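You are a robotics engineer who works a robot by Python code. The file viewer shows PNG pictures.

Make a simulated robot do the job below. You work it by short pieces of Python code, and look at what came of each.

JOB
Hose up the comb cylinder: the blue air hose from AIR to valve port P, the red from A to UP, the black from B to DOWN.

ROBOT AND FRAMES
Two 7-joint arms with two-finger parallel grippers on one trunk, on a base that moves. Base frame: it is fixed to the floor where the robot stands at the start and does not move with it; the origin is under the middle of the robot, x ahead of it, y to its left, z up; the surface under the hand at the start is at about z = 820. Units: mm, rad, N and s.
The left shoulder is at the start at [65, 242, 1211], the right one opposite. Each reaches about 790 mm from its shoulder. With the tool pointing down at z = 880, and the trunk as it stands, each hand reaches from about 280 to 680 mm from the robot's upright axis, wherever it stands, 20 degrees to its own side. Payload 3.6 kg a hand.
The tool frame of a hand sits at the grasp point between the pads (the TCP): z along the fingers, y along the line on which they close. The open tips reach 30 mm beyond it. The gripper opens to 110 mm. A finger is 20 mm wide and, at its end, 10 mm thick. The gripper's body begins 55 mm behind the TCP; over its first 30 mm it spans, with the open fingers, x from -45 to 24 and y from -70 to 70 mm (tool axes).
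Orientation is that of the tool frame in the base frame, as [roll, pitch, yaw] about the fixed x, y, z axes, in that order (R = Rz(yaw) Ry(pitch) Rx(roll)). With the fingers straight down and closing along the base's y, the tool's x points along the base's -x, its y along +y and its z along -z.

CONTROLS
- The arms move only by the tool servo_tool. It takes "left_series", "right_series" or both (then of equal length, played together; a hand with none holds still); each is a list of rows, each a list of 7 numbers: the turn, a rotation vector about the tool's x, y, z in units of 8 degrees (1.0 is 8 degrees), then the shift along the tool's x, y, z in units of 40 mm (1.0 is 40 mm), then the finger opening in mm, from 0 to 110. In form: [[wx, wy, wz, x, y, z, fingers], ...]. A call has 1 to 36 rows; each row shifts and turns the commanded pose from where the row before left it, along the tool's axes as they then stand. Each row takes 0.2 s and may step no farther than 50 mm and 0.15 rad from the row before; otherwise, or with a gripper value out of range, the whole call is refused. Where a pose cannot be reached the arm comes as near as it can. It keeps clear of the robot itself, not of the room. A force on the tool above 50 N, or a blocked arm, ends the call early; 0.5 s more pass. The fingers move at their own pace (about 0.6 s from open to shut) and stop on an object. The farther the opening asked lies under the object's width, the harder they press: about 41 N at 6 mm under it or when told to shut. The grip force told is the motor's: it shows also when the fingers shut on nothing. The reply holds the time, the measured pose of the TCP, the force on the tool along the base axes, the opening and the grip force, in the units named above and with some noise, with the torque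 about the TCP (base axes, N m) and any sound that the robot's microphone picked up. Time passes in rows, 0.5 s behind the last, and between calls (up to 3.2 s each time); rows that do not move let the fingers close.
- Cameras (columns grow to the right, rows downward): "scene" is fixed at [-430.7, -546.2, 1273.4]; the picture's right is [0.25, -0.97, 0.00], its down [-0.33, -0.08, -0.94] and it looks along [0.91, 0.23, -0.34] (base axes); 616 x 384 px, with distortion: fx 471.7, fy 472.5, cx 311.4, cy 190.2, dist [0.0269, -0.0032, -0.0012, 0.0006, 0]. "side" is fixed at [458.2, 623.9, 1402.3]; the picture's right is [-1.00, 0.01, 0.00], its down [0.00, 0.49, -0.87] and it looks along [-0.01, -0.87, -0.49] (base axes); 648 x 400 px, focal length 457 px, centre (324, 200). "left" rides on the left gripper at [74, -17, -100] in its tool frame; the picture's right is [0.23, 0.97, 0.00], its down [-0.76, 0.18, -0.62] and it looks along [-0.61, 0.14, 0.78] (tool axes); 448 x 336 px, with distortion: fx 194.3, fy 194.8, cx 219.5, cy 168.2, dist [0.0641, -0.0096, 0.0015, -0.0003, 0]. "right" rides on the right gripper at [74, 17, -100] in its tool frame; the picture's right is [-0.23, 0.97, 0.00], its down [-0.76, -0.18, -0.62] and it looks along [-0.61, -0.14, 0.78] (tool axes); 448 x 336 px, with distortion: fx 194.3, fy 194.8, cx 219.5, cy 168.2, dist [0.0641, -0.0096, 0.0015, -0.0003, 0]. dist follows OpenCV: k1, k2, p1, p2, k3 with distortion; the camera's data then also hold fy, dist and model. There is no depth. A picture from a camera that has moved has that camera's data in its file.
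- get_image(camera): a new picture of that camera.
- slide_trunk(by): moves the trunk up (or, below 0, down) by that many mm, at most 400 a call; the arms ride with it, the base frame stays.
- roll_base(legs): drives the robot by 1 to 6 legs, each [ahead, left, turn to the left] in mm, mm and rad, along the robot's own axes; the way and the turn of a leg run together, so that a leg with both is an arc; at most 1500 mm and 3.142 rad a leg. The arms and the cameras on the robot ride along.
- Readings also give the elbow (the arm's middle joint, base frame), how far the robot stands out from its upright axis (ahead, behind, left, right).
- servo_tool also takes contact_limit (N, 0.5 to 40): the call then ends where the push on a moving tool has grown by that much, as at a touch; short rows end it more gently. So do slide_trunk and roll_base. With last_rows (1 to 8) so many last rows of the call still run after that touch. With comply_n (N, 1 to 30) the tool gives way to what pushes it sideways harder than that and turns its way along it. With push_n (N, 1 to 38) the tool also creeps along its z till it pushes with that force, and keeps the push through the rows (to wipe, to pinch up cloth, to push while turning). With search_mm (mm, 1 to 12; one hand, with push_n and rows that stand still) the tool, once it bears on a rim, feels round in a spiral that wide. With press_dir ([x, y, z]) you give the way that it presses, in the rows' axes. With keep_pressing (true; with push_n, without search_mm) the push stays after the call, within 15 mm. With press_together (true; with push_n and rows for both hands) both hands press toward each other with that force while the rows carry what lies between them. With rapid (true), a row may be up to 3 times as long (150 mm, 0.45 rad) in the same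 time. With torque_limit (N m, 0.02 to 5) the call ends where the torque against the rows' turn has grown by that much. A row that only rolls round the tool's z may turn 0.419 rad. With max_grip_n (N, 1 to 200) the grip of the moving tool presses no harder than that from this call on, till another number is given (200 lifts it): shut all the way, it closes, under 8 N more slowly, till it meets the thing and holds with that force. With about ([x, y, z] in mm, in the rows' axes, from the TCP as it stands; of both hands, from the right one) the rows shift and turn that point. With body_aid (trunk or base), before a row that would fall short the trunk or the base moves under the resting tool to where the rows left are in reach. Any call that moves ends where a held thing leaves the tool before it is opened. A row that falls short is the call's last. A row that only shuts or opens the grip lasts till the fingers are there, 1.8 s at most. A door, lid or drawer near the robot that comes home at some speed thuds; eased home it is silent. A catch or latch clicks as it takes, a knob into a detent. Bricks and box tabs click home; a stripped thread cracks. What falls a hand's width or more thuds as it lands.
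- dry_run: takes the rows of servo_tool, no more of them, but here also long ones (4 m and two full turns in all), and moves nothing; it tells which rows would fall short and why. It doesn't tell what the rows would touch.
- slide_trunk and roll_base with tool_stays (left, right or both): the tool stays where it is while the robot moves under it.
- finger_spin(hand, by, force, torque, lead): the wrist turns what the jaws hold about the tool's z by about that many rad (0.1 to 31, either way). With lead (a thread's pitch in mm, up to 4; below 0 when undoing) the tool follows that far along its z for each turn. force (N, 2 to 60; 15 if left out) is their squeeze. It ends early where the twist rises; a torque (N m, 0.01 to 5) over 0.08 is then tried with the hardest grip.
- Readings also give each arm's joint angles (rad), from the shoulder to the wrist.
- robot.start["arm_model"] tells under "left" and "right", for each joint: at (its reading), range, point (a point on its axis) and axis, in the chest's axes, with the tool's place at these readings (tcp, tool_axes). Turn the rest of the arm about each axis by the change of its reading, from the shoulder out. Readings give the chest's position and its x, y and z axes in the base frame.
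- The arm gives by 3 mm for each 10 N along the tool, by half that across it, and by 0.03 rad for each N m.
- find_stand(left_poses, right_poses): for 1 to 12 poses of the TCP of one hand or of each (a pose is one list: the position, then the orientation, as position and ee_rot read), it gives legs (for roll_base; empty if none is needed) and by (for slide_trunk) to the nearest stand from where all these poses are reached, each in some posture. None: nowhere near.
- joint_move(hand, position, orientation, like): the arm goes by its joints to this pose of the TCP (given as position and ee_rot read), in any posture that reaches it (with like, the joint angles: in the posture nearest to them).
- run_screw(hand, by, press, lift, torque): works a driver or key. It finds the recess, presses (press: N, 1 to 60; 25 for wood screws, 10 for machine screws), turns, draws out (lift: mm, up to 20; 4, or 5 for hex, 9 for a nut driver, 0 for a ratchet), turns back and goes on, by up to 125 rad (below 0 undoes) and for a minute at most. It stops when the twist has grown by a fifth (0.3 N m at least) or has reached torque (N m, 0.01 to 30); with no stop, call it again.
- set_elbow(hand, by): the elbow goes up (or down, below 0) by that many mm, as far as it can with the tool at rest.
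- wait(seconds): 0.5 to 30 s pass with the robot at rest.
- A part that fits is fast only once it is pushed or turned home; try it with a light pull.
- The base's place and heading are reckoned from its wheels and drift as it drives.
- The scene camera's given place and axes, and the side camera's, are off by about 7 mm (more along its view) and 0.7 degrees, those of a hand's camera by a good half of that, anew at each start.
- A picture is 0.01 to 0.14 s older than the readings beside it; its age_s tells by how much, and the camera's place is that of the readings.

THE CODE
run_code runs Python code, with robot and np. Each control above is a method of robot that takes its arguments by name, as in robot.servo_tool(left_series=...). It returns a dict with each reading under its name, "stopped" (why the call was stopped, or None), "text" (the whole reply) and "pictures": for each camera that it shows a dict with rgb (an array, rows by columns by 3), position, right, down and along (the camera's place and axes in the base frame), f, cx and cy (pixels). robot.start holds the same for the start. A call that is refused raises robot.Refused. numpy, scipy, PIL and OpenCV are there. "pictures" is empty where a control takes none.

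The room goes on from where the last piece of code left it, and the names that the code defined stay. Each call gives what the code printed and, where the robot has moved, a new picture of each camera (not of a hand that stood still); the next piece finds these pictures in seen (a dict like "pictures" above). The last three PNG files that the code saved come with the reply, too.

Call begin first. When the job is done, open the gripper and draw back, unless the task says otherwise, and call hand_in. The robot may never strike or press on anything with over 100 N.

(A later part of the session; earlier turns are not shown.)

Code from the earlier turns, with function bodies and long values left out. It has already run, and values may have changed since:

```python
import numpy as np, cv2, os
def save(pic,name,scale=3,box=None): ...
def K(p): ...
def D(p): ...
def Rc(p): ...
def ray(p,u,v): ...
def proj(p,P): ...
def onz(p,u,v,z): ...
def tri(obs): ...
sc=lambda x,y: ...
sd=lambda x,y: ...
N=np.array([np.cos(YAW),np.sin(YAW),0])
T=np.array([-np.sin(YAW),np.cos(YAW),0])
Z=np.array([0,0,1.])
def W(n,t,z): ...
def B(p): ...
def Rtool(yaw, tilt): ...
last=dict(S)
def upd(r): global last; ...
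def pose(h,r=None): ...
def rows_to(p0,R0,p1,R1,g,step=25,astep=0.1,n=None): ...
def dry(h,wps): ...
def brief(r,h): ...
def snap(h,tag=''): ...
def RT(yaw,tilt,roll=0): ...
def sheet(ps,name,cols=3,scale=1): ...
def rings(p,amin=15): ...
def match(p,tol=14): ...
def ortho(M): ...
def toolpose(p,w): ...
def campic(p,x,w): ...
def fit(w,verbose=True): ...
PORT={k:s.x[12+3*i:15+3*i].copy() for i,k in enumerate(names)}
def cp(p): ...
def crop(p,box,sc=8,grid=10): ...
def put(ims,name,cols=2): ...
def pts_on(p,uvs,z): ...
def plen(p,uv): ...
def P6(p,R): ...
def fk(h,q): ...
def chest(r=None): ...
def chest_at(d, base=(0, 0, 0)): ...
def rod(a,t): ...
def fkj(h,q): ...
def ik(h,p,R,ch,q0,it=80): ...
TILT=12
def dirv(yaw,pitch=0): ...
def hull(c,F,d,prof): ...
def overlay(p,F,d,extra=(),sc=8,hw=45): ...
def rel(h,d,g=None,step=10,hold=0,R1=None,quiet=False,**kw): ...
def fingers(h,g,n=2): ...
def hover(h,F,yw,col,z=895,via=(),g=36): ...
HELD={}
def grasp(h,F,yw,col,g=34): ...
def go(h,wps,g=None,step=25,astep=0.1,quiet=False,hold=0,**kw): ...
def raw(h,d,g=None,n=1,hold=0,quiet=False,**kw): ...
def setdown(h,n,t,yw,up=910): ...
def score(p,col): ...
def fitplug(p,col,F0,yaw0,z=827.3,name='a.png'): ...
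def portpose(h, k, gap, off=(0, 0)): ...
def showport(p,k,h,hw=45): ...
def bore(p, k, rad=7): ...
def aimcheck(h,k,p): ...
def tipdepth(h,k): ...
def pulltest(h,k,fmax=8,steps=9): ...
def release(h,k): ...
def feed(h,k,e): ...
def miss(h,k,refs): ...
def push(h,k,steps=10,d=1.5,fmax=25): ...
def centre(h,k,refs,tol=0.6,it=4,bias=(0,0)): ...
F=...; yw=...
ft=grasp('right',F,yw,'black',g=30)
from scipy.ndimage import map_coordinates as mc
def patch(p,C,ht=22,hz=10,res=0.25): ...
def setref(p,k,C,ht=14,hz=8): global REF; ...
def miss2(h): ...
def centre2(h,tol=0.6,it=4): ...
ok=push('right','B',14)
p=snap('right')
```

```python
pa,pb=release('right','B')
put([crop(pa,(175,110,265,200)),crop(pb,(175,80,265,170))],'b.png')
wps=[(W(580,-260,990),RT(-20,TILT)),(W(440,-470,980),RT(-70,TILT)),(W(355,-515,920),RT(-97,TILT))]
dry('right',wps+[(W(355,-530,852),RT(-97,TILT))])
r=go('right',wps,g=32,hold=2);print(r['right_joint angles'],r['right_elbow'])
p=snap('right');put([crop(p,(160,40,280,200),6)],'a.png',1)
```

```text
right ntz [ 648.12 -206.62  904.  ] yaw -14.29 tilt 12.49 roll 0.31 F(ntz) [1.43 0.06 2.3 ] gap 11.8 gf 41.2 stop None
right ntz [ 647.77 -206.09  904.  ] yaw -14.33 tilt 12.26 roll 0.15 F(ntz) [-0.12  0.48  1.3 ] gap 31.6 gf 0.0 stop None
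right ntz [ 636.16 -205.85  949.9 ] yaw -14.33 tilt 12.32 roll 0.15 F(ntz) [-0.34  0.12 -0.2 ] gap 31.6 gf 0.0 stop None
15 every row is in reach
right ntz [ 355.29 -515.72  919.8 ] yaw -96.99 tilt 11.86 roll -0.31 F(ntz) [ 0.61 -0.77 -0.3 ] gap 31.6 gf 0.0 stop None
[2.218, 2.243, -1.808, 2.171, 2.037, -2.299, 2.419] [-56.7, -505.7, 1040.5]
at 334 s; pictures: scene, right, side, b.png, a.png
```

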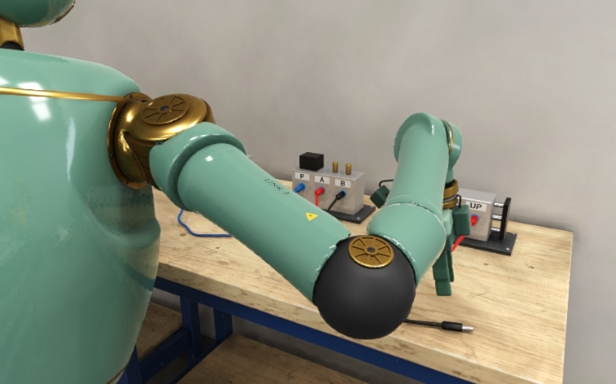

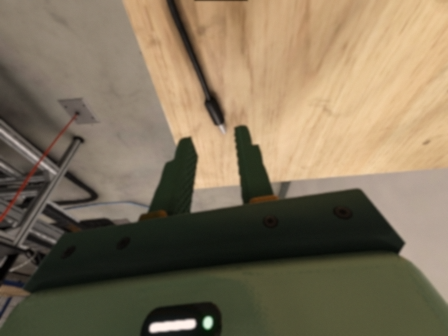

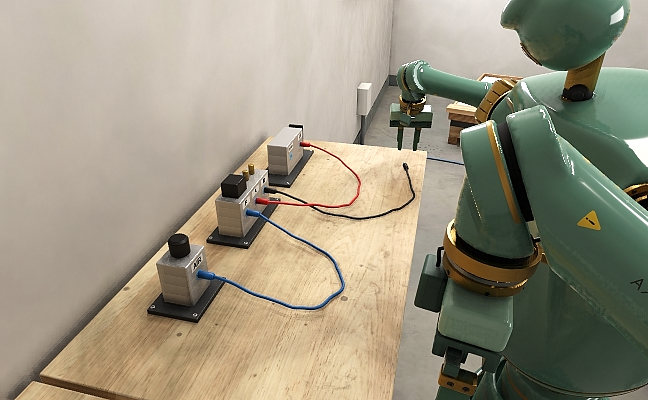

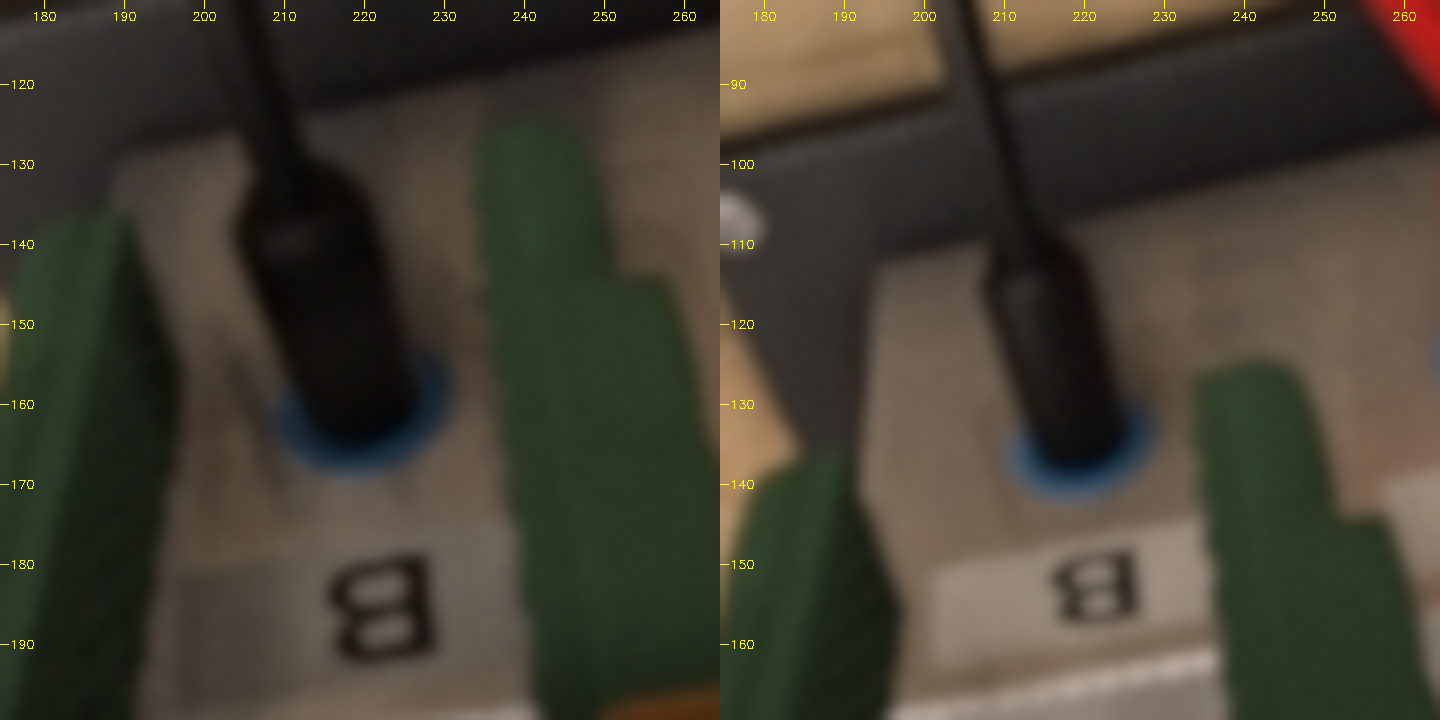

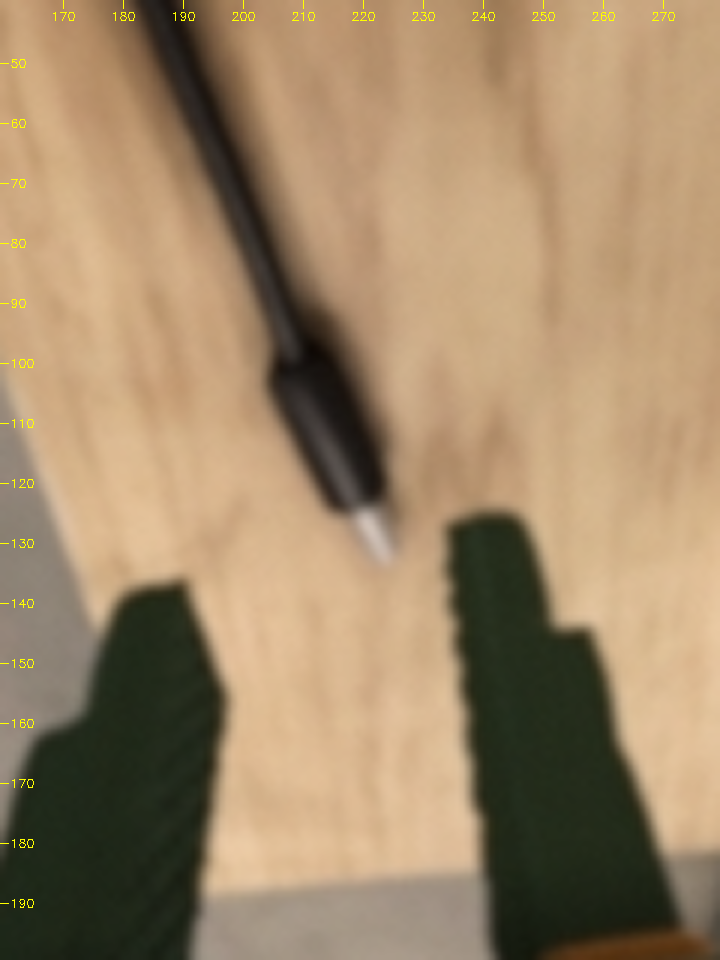

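```python
a=pts_on(p,[(219,121),(208.5,99)],827.5);print(a)
F,yw=fitplug(p,'black',W(*a[0]),-88,name='b.png')
F,yw=hover('right',F,yw,'black',z=885,g=32)
```

```text
[[ 359.34 -549.55  827.5 ]
 [ 351.5  -522.33  827.5 ]]
plug front [ 358.72 -547.51  827.3 ] yaw -91.2
right ntz [ 355.05 -526.52  885.1 ] yaw -91.28 tilt 12.32 roll -0.15 F(ntz) [-0.17  0.27  0.5 ] gap 31.6 gf 0.0 stop None
[2.346, 2.314, -1.936, 2.138, 1.876, -2.246, 2.206] [-59.2, -491.2, 1007.9]
plug front [ 358.36 -547.12  827.3 ] yaw -90.3
at 336 s; pictures: scene, right, side, b.png, a.png
```

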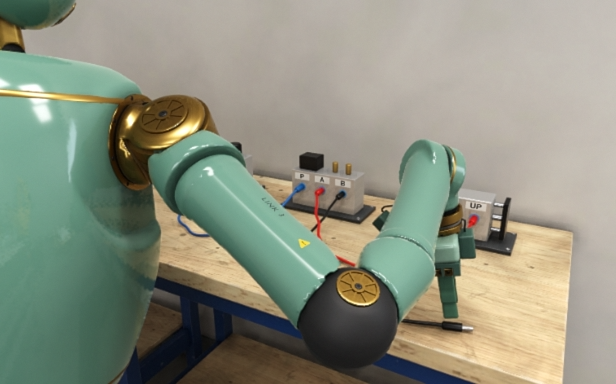

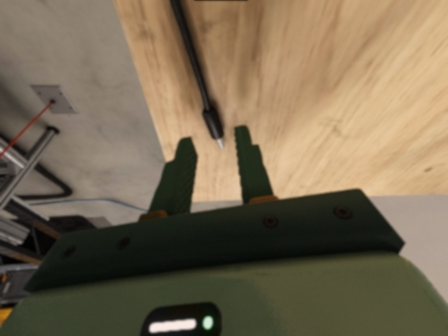

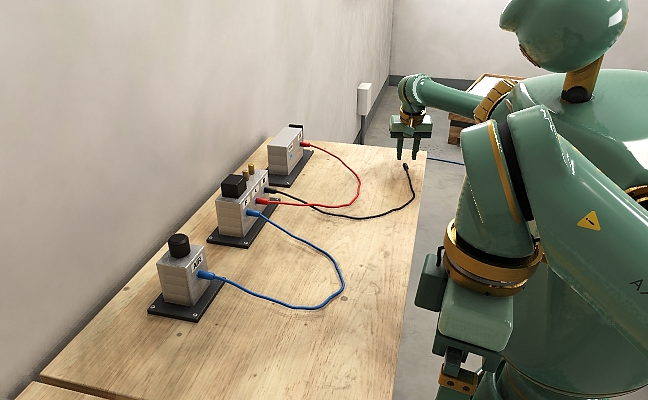

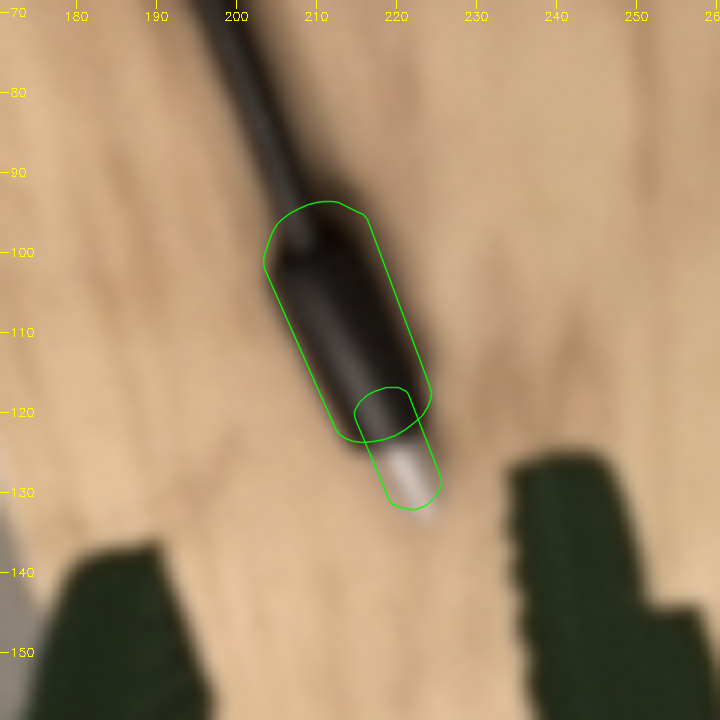

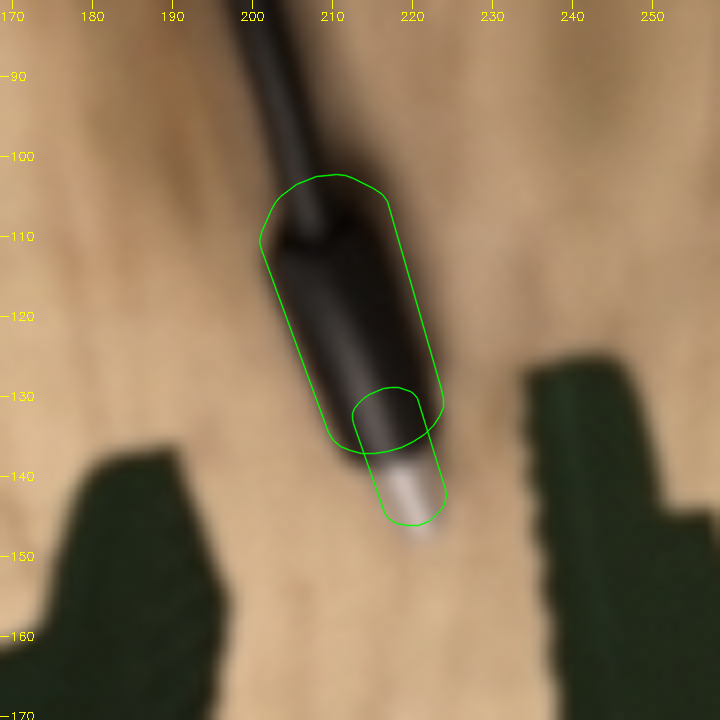

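```python
ft=grasp('right',F+dirv(yw)*1.8,-89.5,'black',g=30);print(last['right_joint angles'],last['right_elbow'])
```

```text
right ntz [ 352.42 -529.15  860.3 ] yaw -89.48 tilt 11.75 roll 0.26 F(ntz) [-0.48 -0.12  0.1 ] gap 29.5 gf 0.0 stop None
right ntz [ 353.2 -530.6  852.1] yaw -89.48 tilt 11.75 roll 0.26 F(ntz) [ 0.73 -0.02  1.8 ] gap 29.5 gf 0.1 stop stopped in row 11 (right hand): the force on the tool changed by as much as was asked; the commanded pose now lies on the row's line, as far along as the tool got
right ntz [ 352.9  -529.44  853.2 ] yaw -89.48 tilt 11.75 roll 0.26 F(ntz) [-0.31 -0.39 -0.5 ] gap 29.2 gf 0.1 stop None
plug front [ 357.91 -547.17  827.29] yaw -89.9
plug front in tool [-12.04   0.28  28.34] tcp z 852.5870664154735 yaw off -0.4
right ntz [ 353.32 -529.44  852.9 ] yaw -89.48 tilt 11.75 roll 0.26 F(ntz) [ 0.29 -0.75 -0.2 ] gap 11.7 gf 40.7 stop None
right ntz [ 352.93 -528.71  892.6 ] yaw -89.48 tilt 11.75 roll 0.26 F(ntz) [ 0.73 -0.85  0.2 ] gap 11.7 gf 41.0 stop None
[2.307, 2.309, -1.892, 2.133, 1.901, -2.224, 2.155] [-63.7, -493.3, 1014.8]
at 342 s; pictures: scene, right, side, a.png
```

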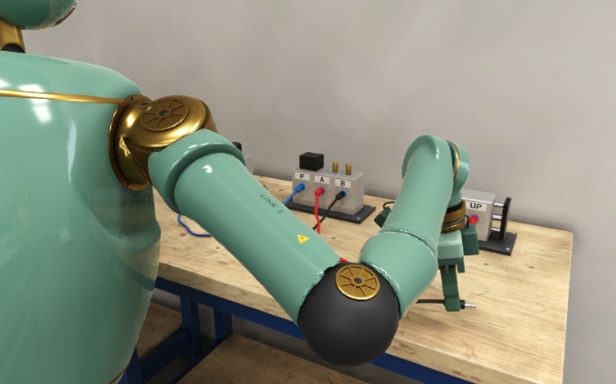

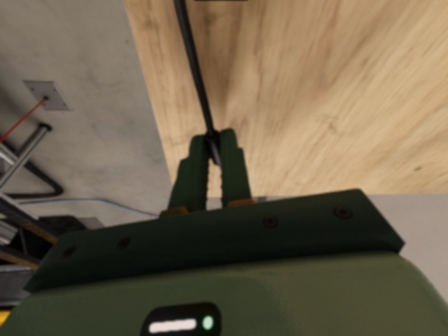

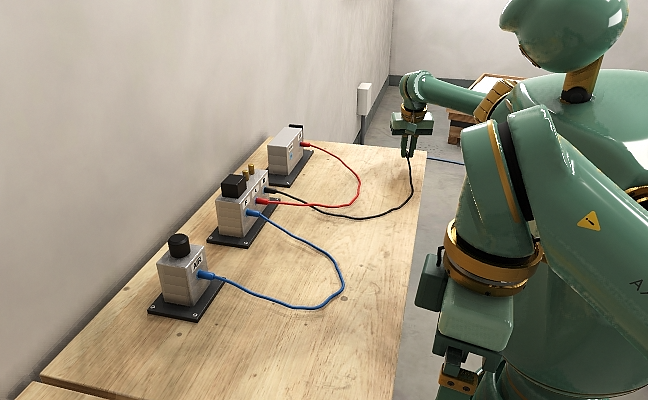

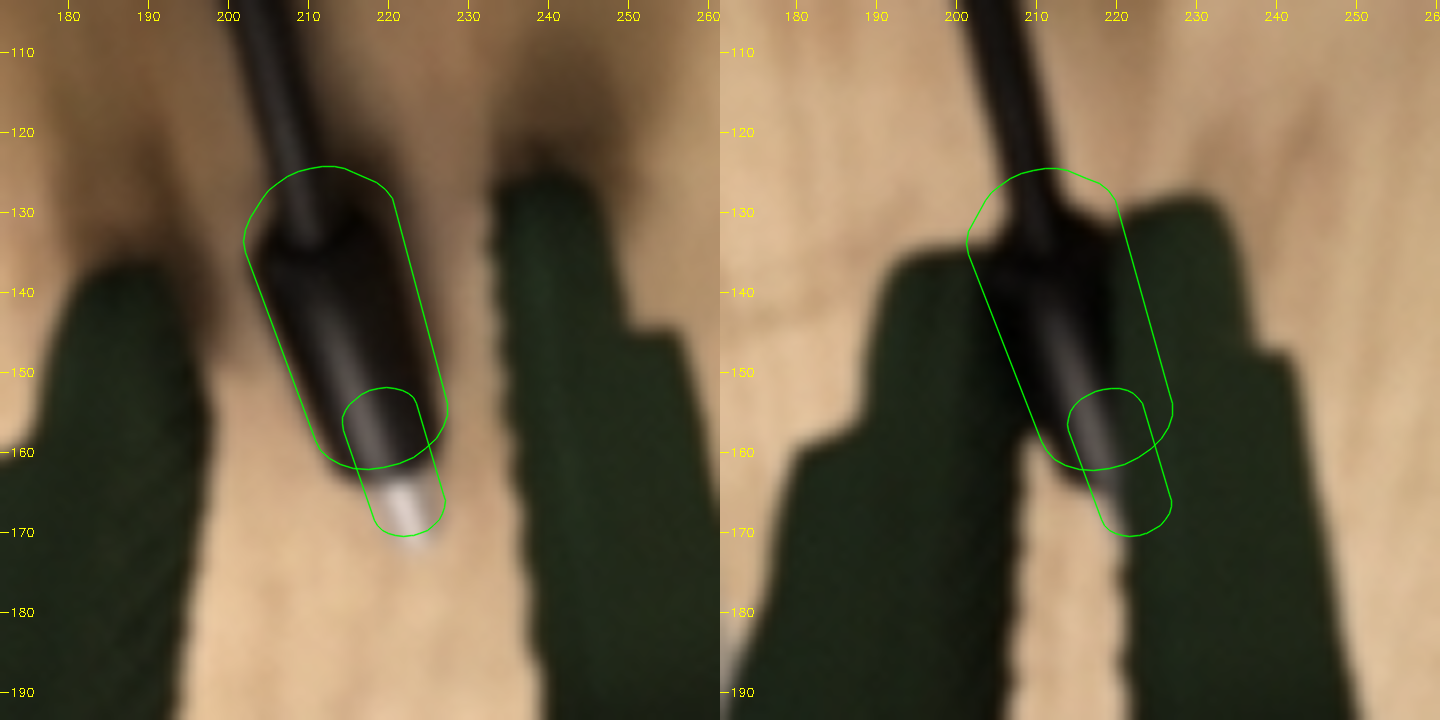

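```python
HELD['right']['F']=HELD['right']['F']+3.0*HELD['right']['d']
PORT['DOWN']=PORT['DOWN']-N*1.0
wps=[(W(400,-490,945),RT(-70,TILT)),(W(490,-440,945),RT(-35,TILT)),(W(560,-416,925),RT(-14.3,TILT)),portpose('right','DOWN',35,(0,0)),portpose('right','DOWN',8,(10,0))]
r=go('right',wps,step=12,astep=0.07,hold=2);print(r['right_joint angles'],r['right_elbow'])
p=snap('right');e,im1=aimcheck('right','DOWN',p)
put([im1,crop(p,(175,110,265,200))],'b.png')
```

```text
right ntz [ 625.61 -406.57  902.5 ] yaw -14.51 tilt 11.92 roll -0.43 F(ntz) [-0.26 -0.58 -1.  ] gap 11.7 gf 41.0 stop None
[2.265, 1.36, -2.241, 1.524, 1.99, -1.403, 0.798] [180.9, -542.3, 1140.7]
bore [ 670.06 -416.53  879.59] contrast 48 bore-tip (n,t,z) [ 7.89 -9.69  1.99]
at 349 s; pictures: scene, right, side, b.png
```

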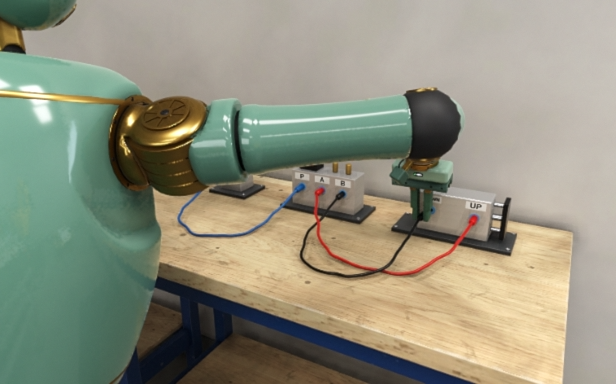

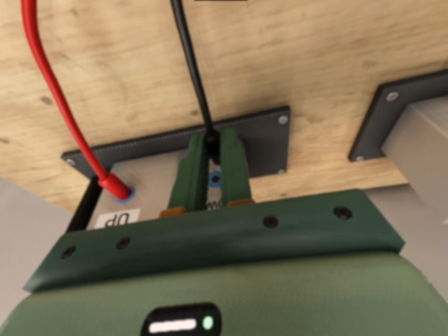

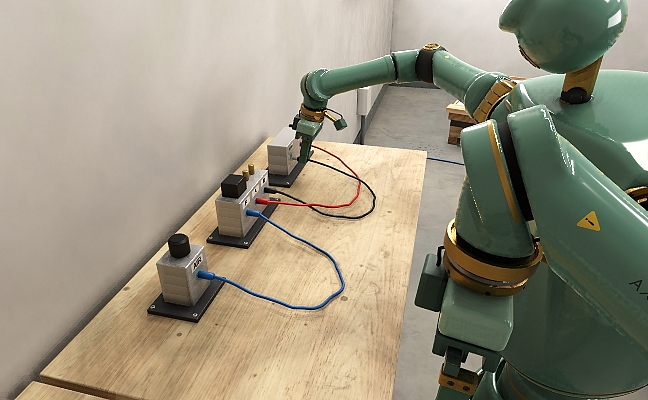

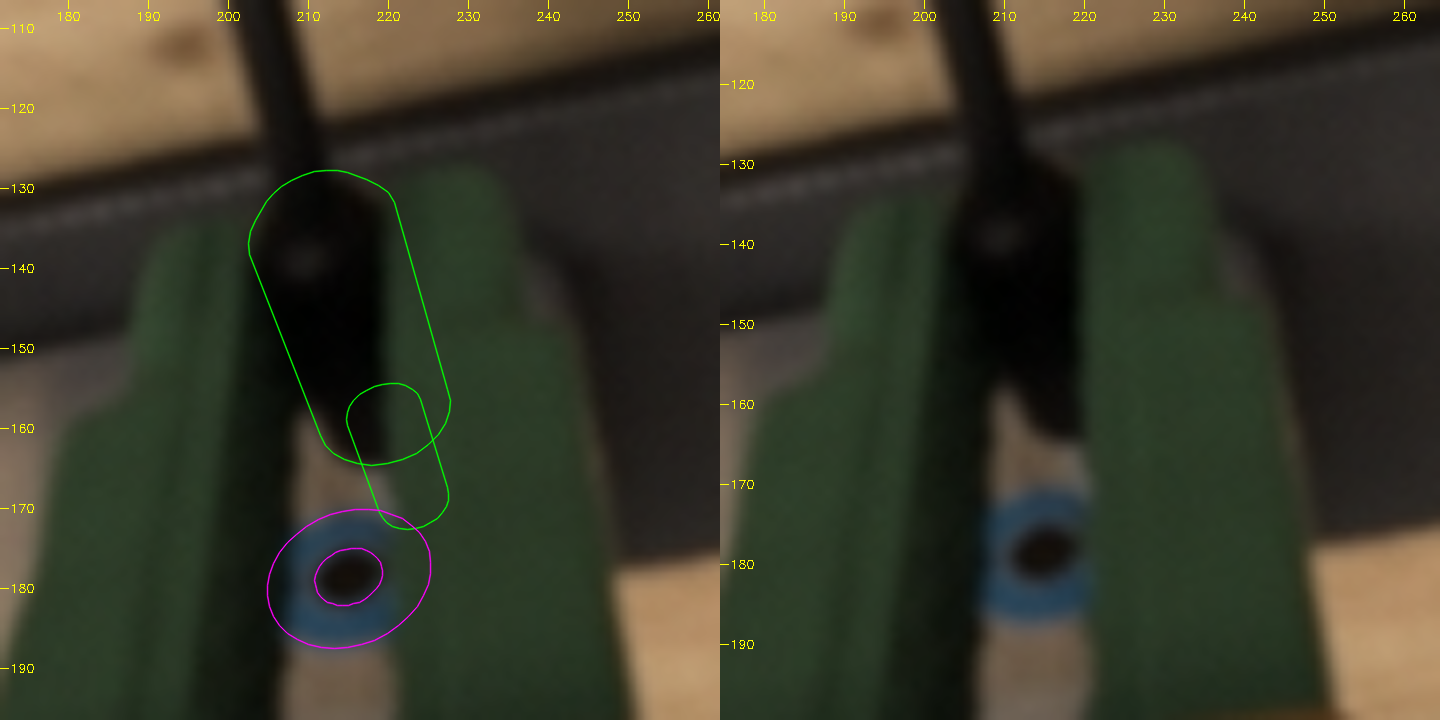

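```python
setref(p,'DOWN',PORT['UP']+Z*20+T*3,14,7)
raw('right',T*-8.8+Z*1.8+N*3.5,n=3,hold=1,quiet=True)
e=centre2('right')
r=raw('right',N*13,n=13,contact_limit=6);print(tipdepth('right','DOWN'))
e,p,m=miss2('right')
put([crop(p,(175,110,265,200)),np.dstack([cv2.resize(REF['tp'],None,fx=4,fy=4).astype(np.uint8)]*3)],'a.png',2)
```

```text
miss [ 4.34 -1.01  0.46] match 0.99
miss [3.92 0.28 0.1 ] match 0.99
right ntz [ 637.34 -416.17  905.9 ] yaw -14.37 tilt 11.97 roll -0.31 F(ntz) [0.58 1.39 1.5 ] gap 11.7 gf 40.8 stop stopped in row 11 (right hand): the force on the tool changed by as much as was asked; the commanded pose now lies on the row's line, as far along as the tool got
[3.94 0.08 1.58]
miss [-4.8  -0.55 -1.  ] match 0.99
at 353 s; pictures: scene, right, side, a.png
```

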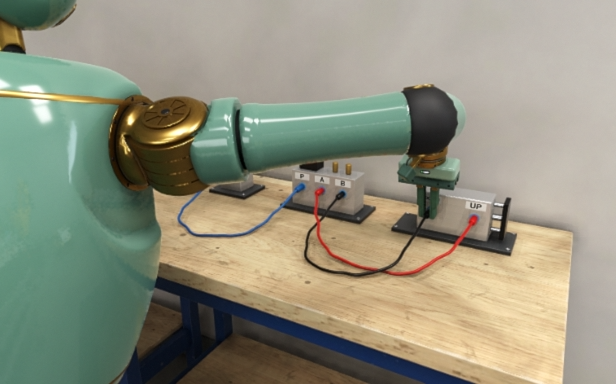

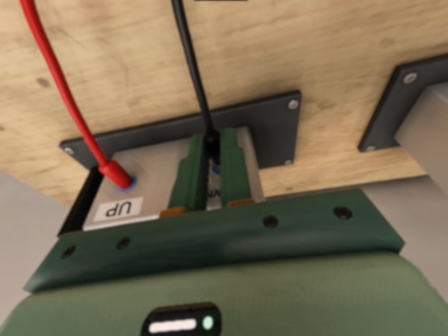

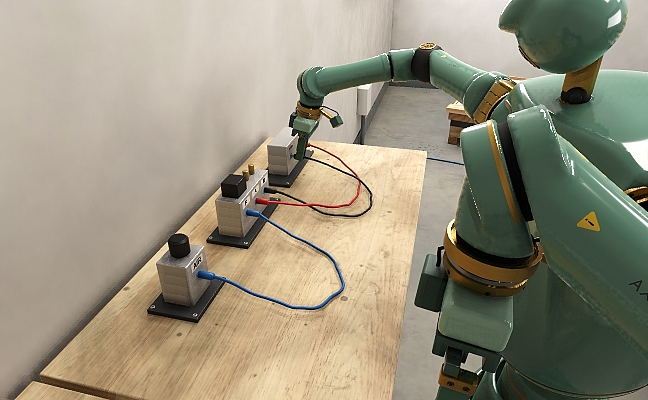

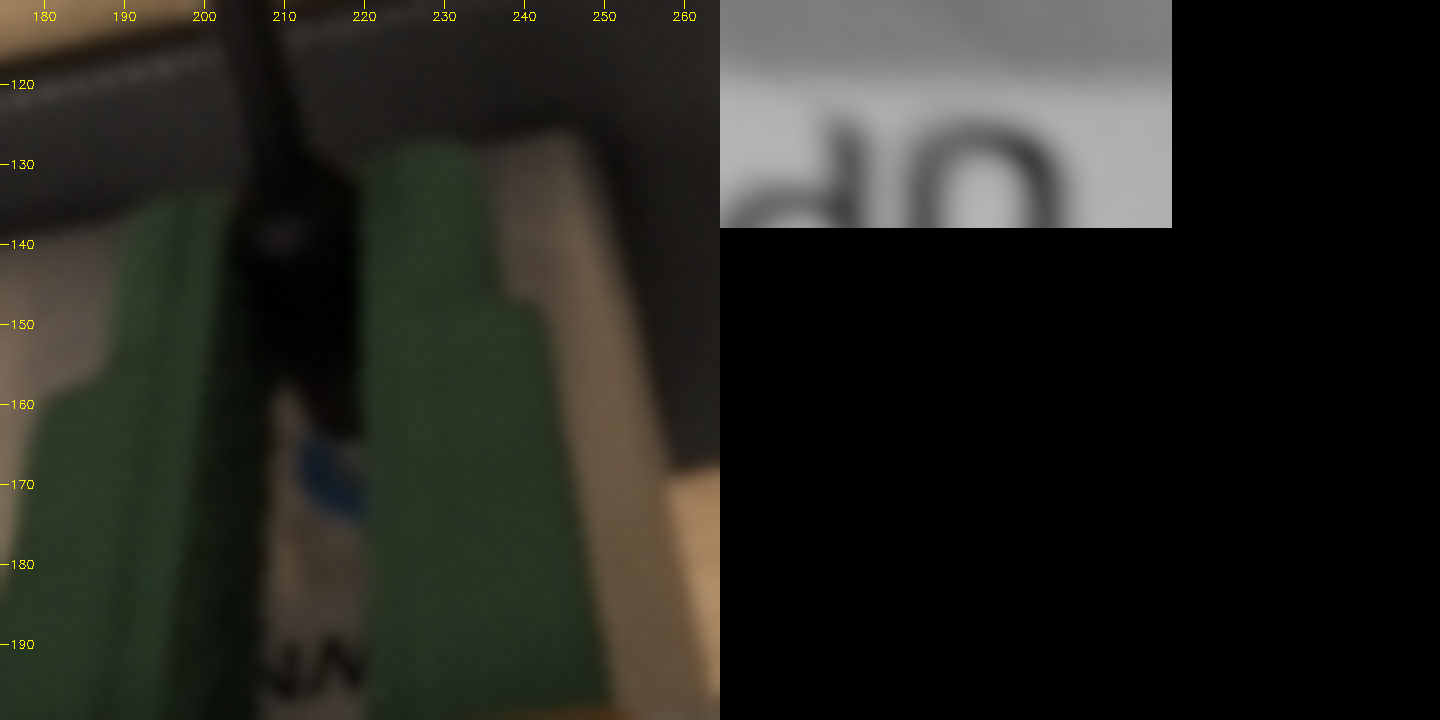

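```python
ok=push('right','DOWN',14)
if ok:
    push('right','DOWN',3,1.5,17)
    f=pulltest('right','DOWN')
p=snap('right');put([crop(p,(175,110,265,200))],'a.png',1)
```

```text
0 tip [3.89 0.05 1.57] F [-2.58  2.44  0.8 ] gap 11.7 []
1 tip [5.76 0.4  0.73] F [-3.38  2.75  0.4 ] gap 11.7 []
2 tip [ 7.99 -0.33  1.53] F [-3.75  2.97  0.2 ] gap 11.7 []
3 tip [7.47 0.4  1.15] F [-6.54  2.98  1.8 ] gap 11.7 []
4 tip [7.98 0.33 1.21] F [-7.82  3.17  0.6 ] gap 11.7 []
5 tip [8.53 0.55 0.84] F [-10.3    3.98   0.4 ] gap 11.7 []
6 tip [ 9.22 -1.26  0.87] F [-13.82   3.6    0.8 ] gap 11.7 []
7 tip [12.61  0.52  0.41] F [-11.27   3.32   1.8 ] gap 11.7 []
8 tip [13.39 -0.52  0.81] F [-12.26   2.76   2.2 ] gap 11.7 ['heard: snap']
0 tip [13.41 -0.33  0.27] F [-15.92   2.96   2.1 ] gap 11.7 []
1 tip [13.48 -0.37  0.2 ] F [-18.41   5.83   1.6 ] gap 11.7 []
pull 0 tip [13.53 -0.37  0.27] F [-14.98   4.13   1.1 ] []
pull 1 tip [13.46 -0.26  0.24] F [-10.44   2.09   0.6 ] []
pull 2 tip [13.44 -0.43  0.25] F [-5.83  3.05  0.6 ] []
pull 3 tip [13.47 -0.39  0.23] F [-2.87  2.36  0.8 ] []
pull 4 tip [13.37 -0.41  0.17] F [0.59 2.53 0.4 ] []
pull 5 tip [13.4   0.37  0.66] F [9.   0.33 0.2 ] []
at 365 s; pictures: scene, right, side, a.png
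```

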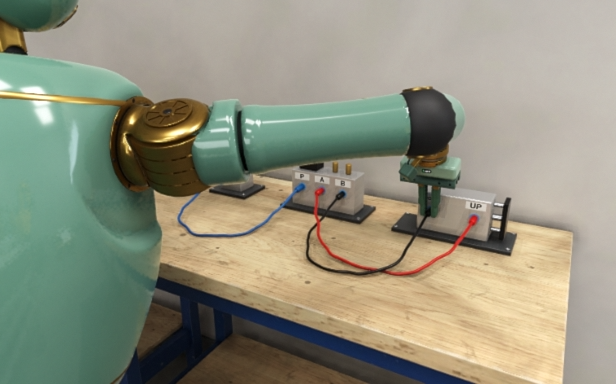

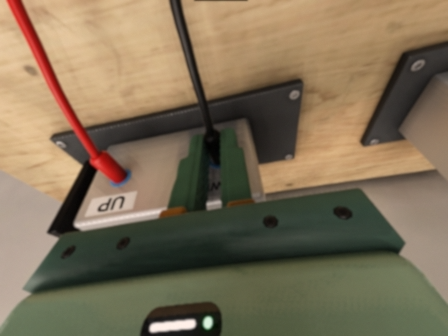

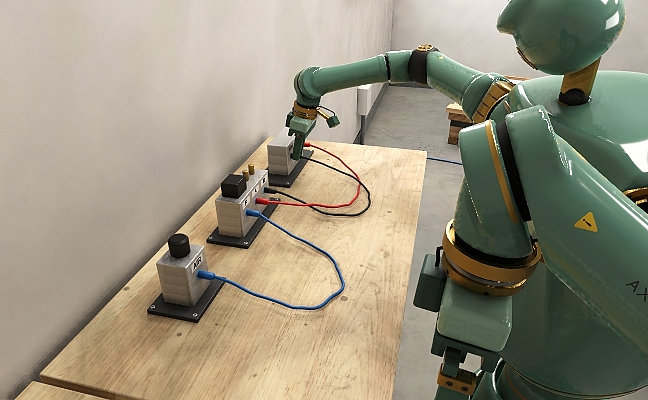

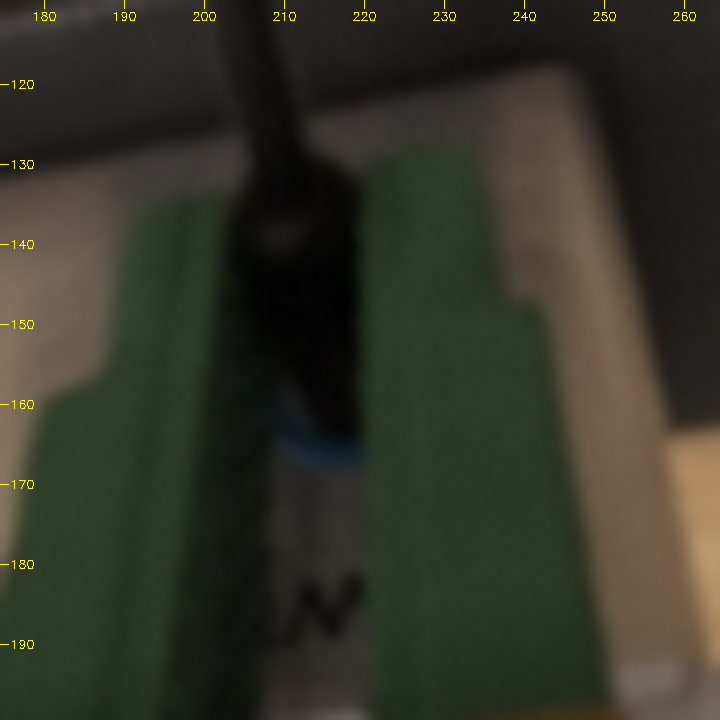

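```python
pa,pb=release('right','DOWN')
go('right',(W(600,-450,990),RT(-14.3,5)),g=110,hold=1);v1=snap('right')
go('right',(W(610,-150,1010),RT(-14.3,5)),hold=1);v2=snap('right')
go('right',(W(590,40,1030),RT(-5,5)),hold=1);v3=snap('right')
r=go('right',[(W(520,-150,1080),RT(-5,5)),(W(400,-330,1130),RT(0,5))],hold=1);print(r['right_joint angles'],r['right_elbow'])
r=upd(robot.wait(seconds=3));print([l for l in r['text'].split('\n') if 'heard' in l])
rot=lambda v:cv2.resize(v['rgb'][:220,40:410][::-1,::-1],None,fx=2,fy=2,interpolation=cv2.INTER_CUBIC)
put([rot(v3),rot(v2),rot(v1),crop(pb,(175,95,265,150))],'a.png',2)
s1=snap('scene');s2=snap('side')
save(s1,'b.png',3,(130,120,600,384));save(s2,'c.png',3,(120,100,440,340))
```

```text
right ntz [ 646.8  -416.03  905.1 ] yaw -14.27 tilt 11.97 roll -0.15 F(ntz) [-2.7   2.51  0.7 ] gap 11.7 gf 41.0 stop None
right ntz [ 649.01 -417.43  904.1 ] yaw -14.30 tilt 11.86 roll -0.26 F(ntz) [-0.19 -0.05 -0.5 ] gap 31.7 gf 0.2 stop None
right ntz [ 635.56 -418.07  949.9 ] yaw -14.27 tilt 11.86 roll -0.15 F(ntz) [-0.7   0.34 -0.1 ] gap 31.7 gf 0.1 stop None
right ntz [ 599.73 -449.18  990.3 ] yaw -14.14 tilt 5.44 roll -0.15 F(ntz) [-0.1  -0.44 -0.3 ] gap 109.6 gf 0.0 stop None
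right ntz [ 610.84 -149.87 1009.7 ] yaw -14.43 tilt 5.10 roll -0.21 F(ntz) [-0.14 -0.24  0.1 ] gap 109.6 gf 0.2 stop None
right ntz [ 591.71   40.2  1031.4 ] yaw -5.17 tilt 4.87 roll 0.21 F(ntz) [ 0.8  0.1 -0.1] gap 109.6 gf 0.2 stop None
right ntz [ 447.24 -262.26 1111.7 ] yaw -1.88 tilt 4.98 roll -0.15 F(ntz) [-1.24 -0.01  0.4 ] gap 109.6 gf 0.0 stop None
   >> right hand out of reach, approached as far as the arm can: row 15 (row 15: joint 1, 5 at its end (1 is at the shoulder); short by 10.0 mm and 0.0 rad)
[2.889, 1.354, -2.107, 2.154, 2.864, -2.346, 1.705] [149.8, -541.0, 1194.8]
[]
at 381 s; pictures: scene, right, side, a.png, b.png, c.png
```

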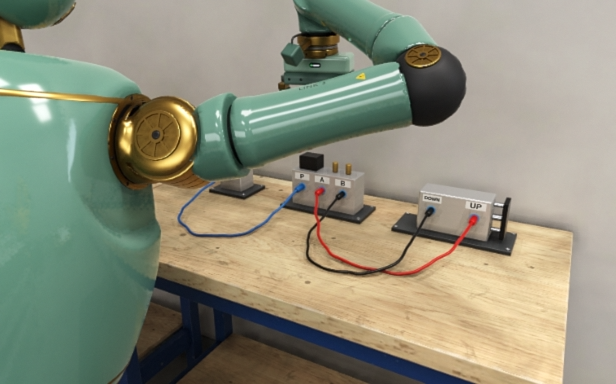

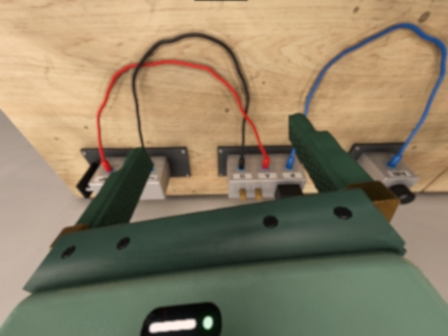

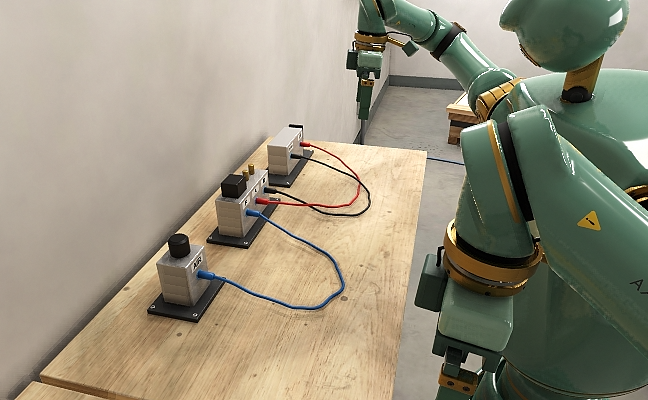

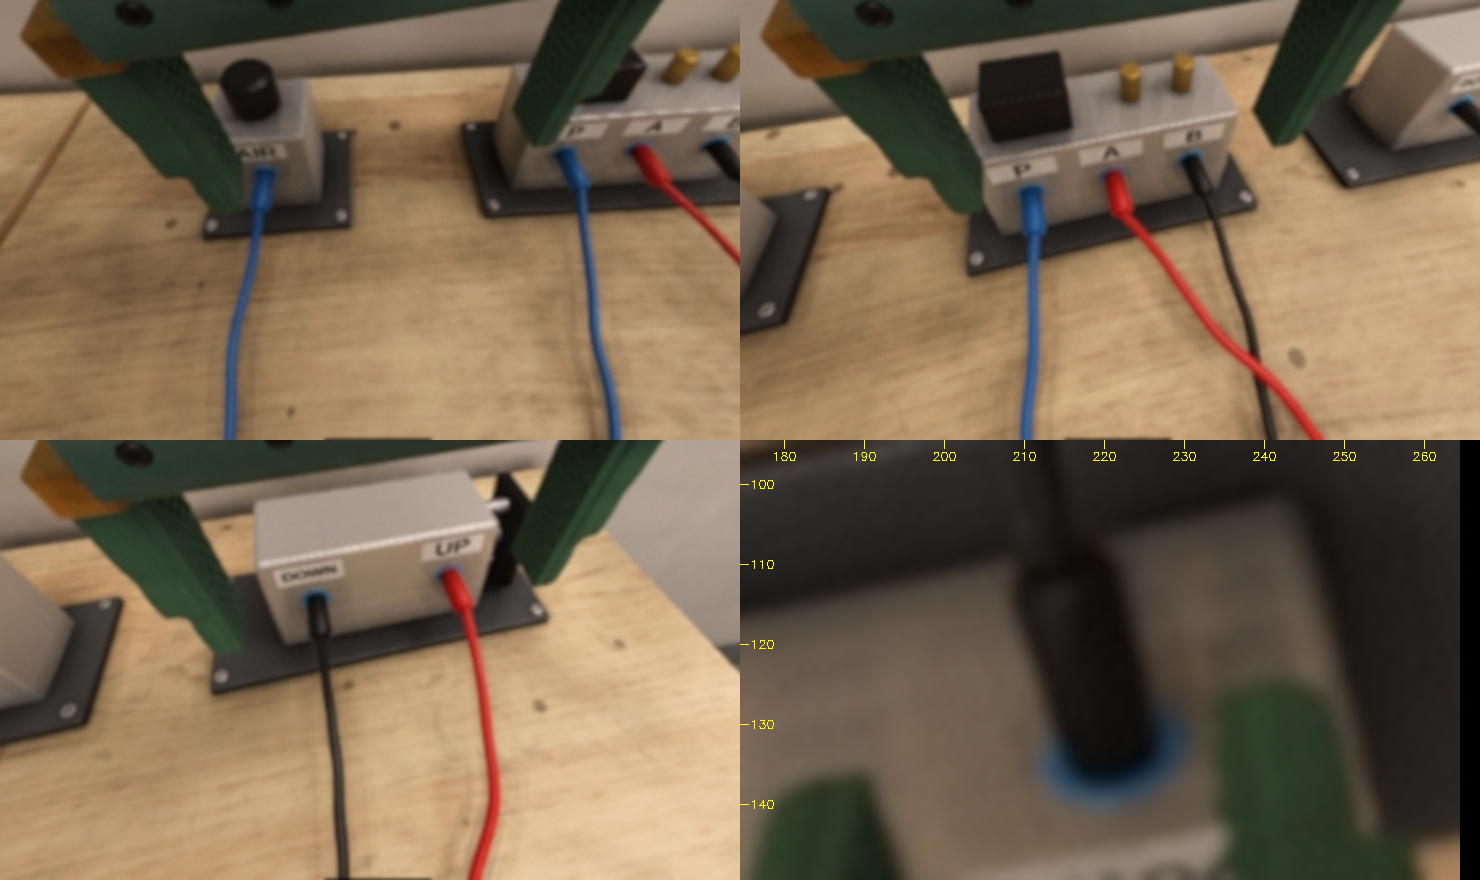

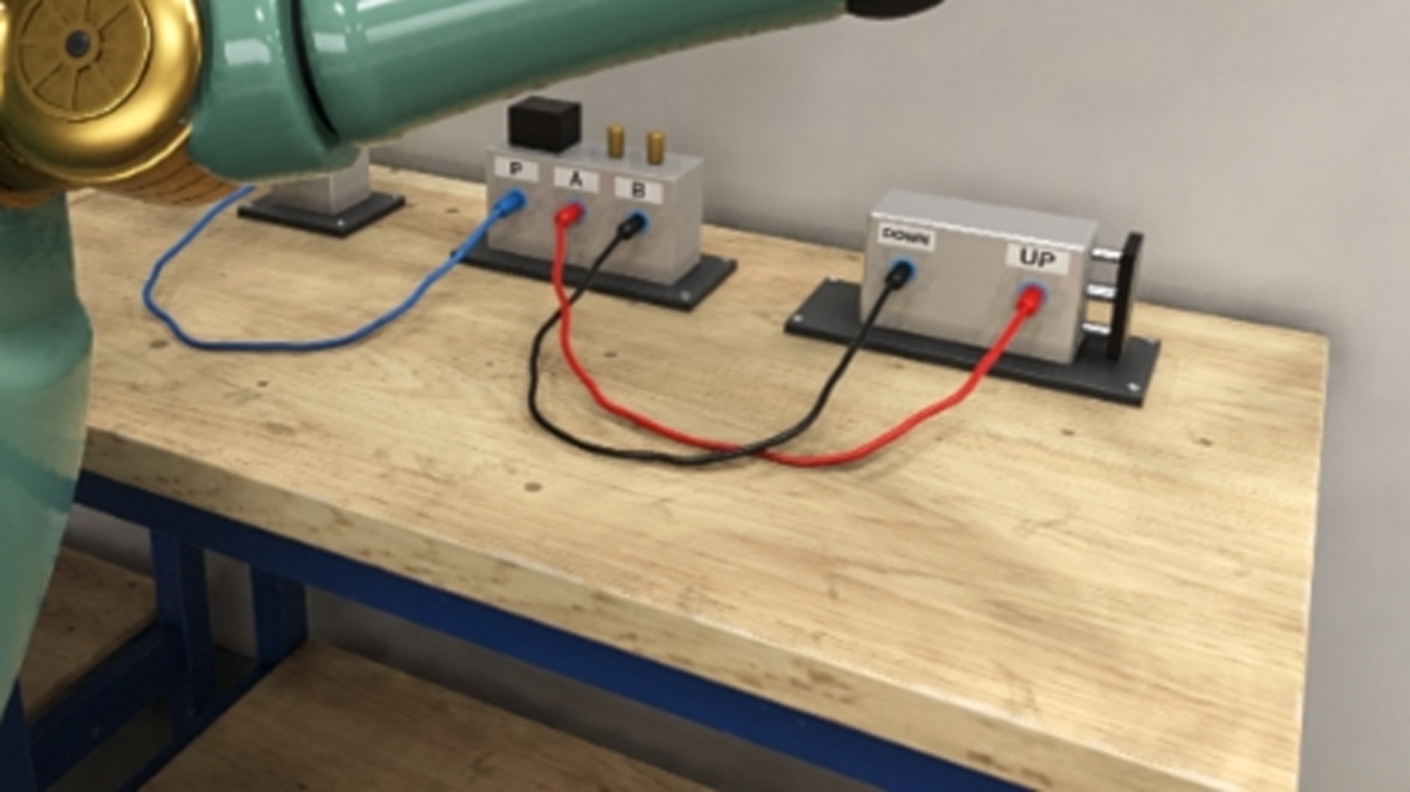

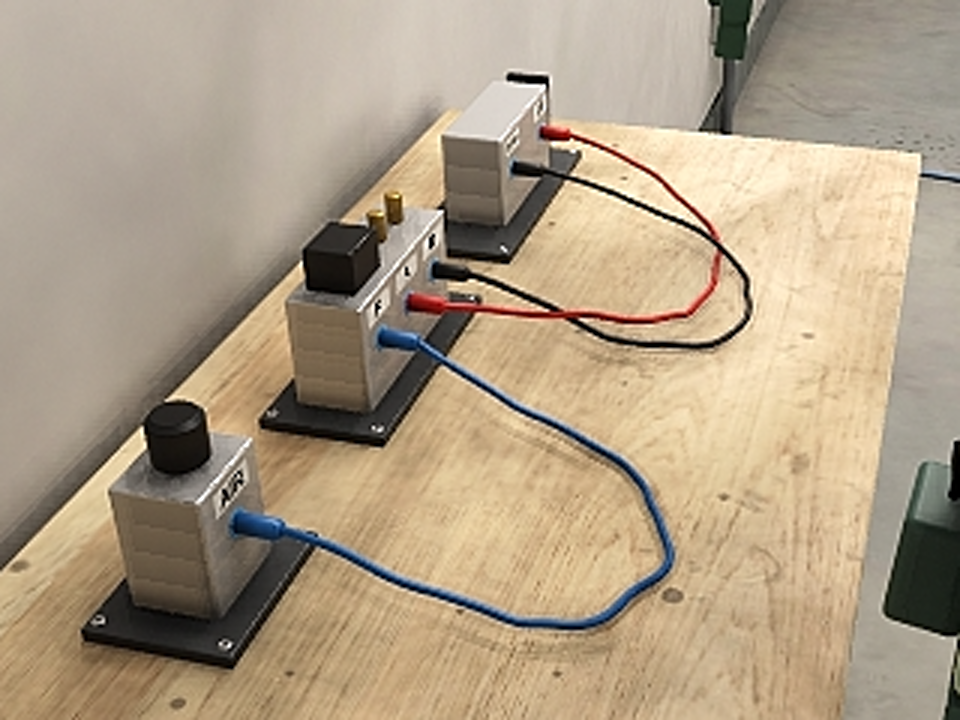

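Request:
hand_in()

```text
Handed in.
```

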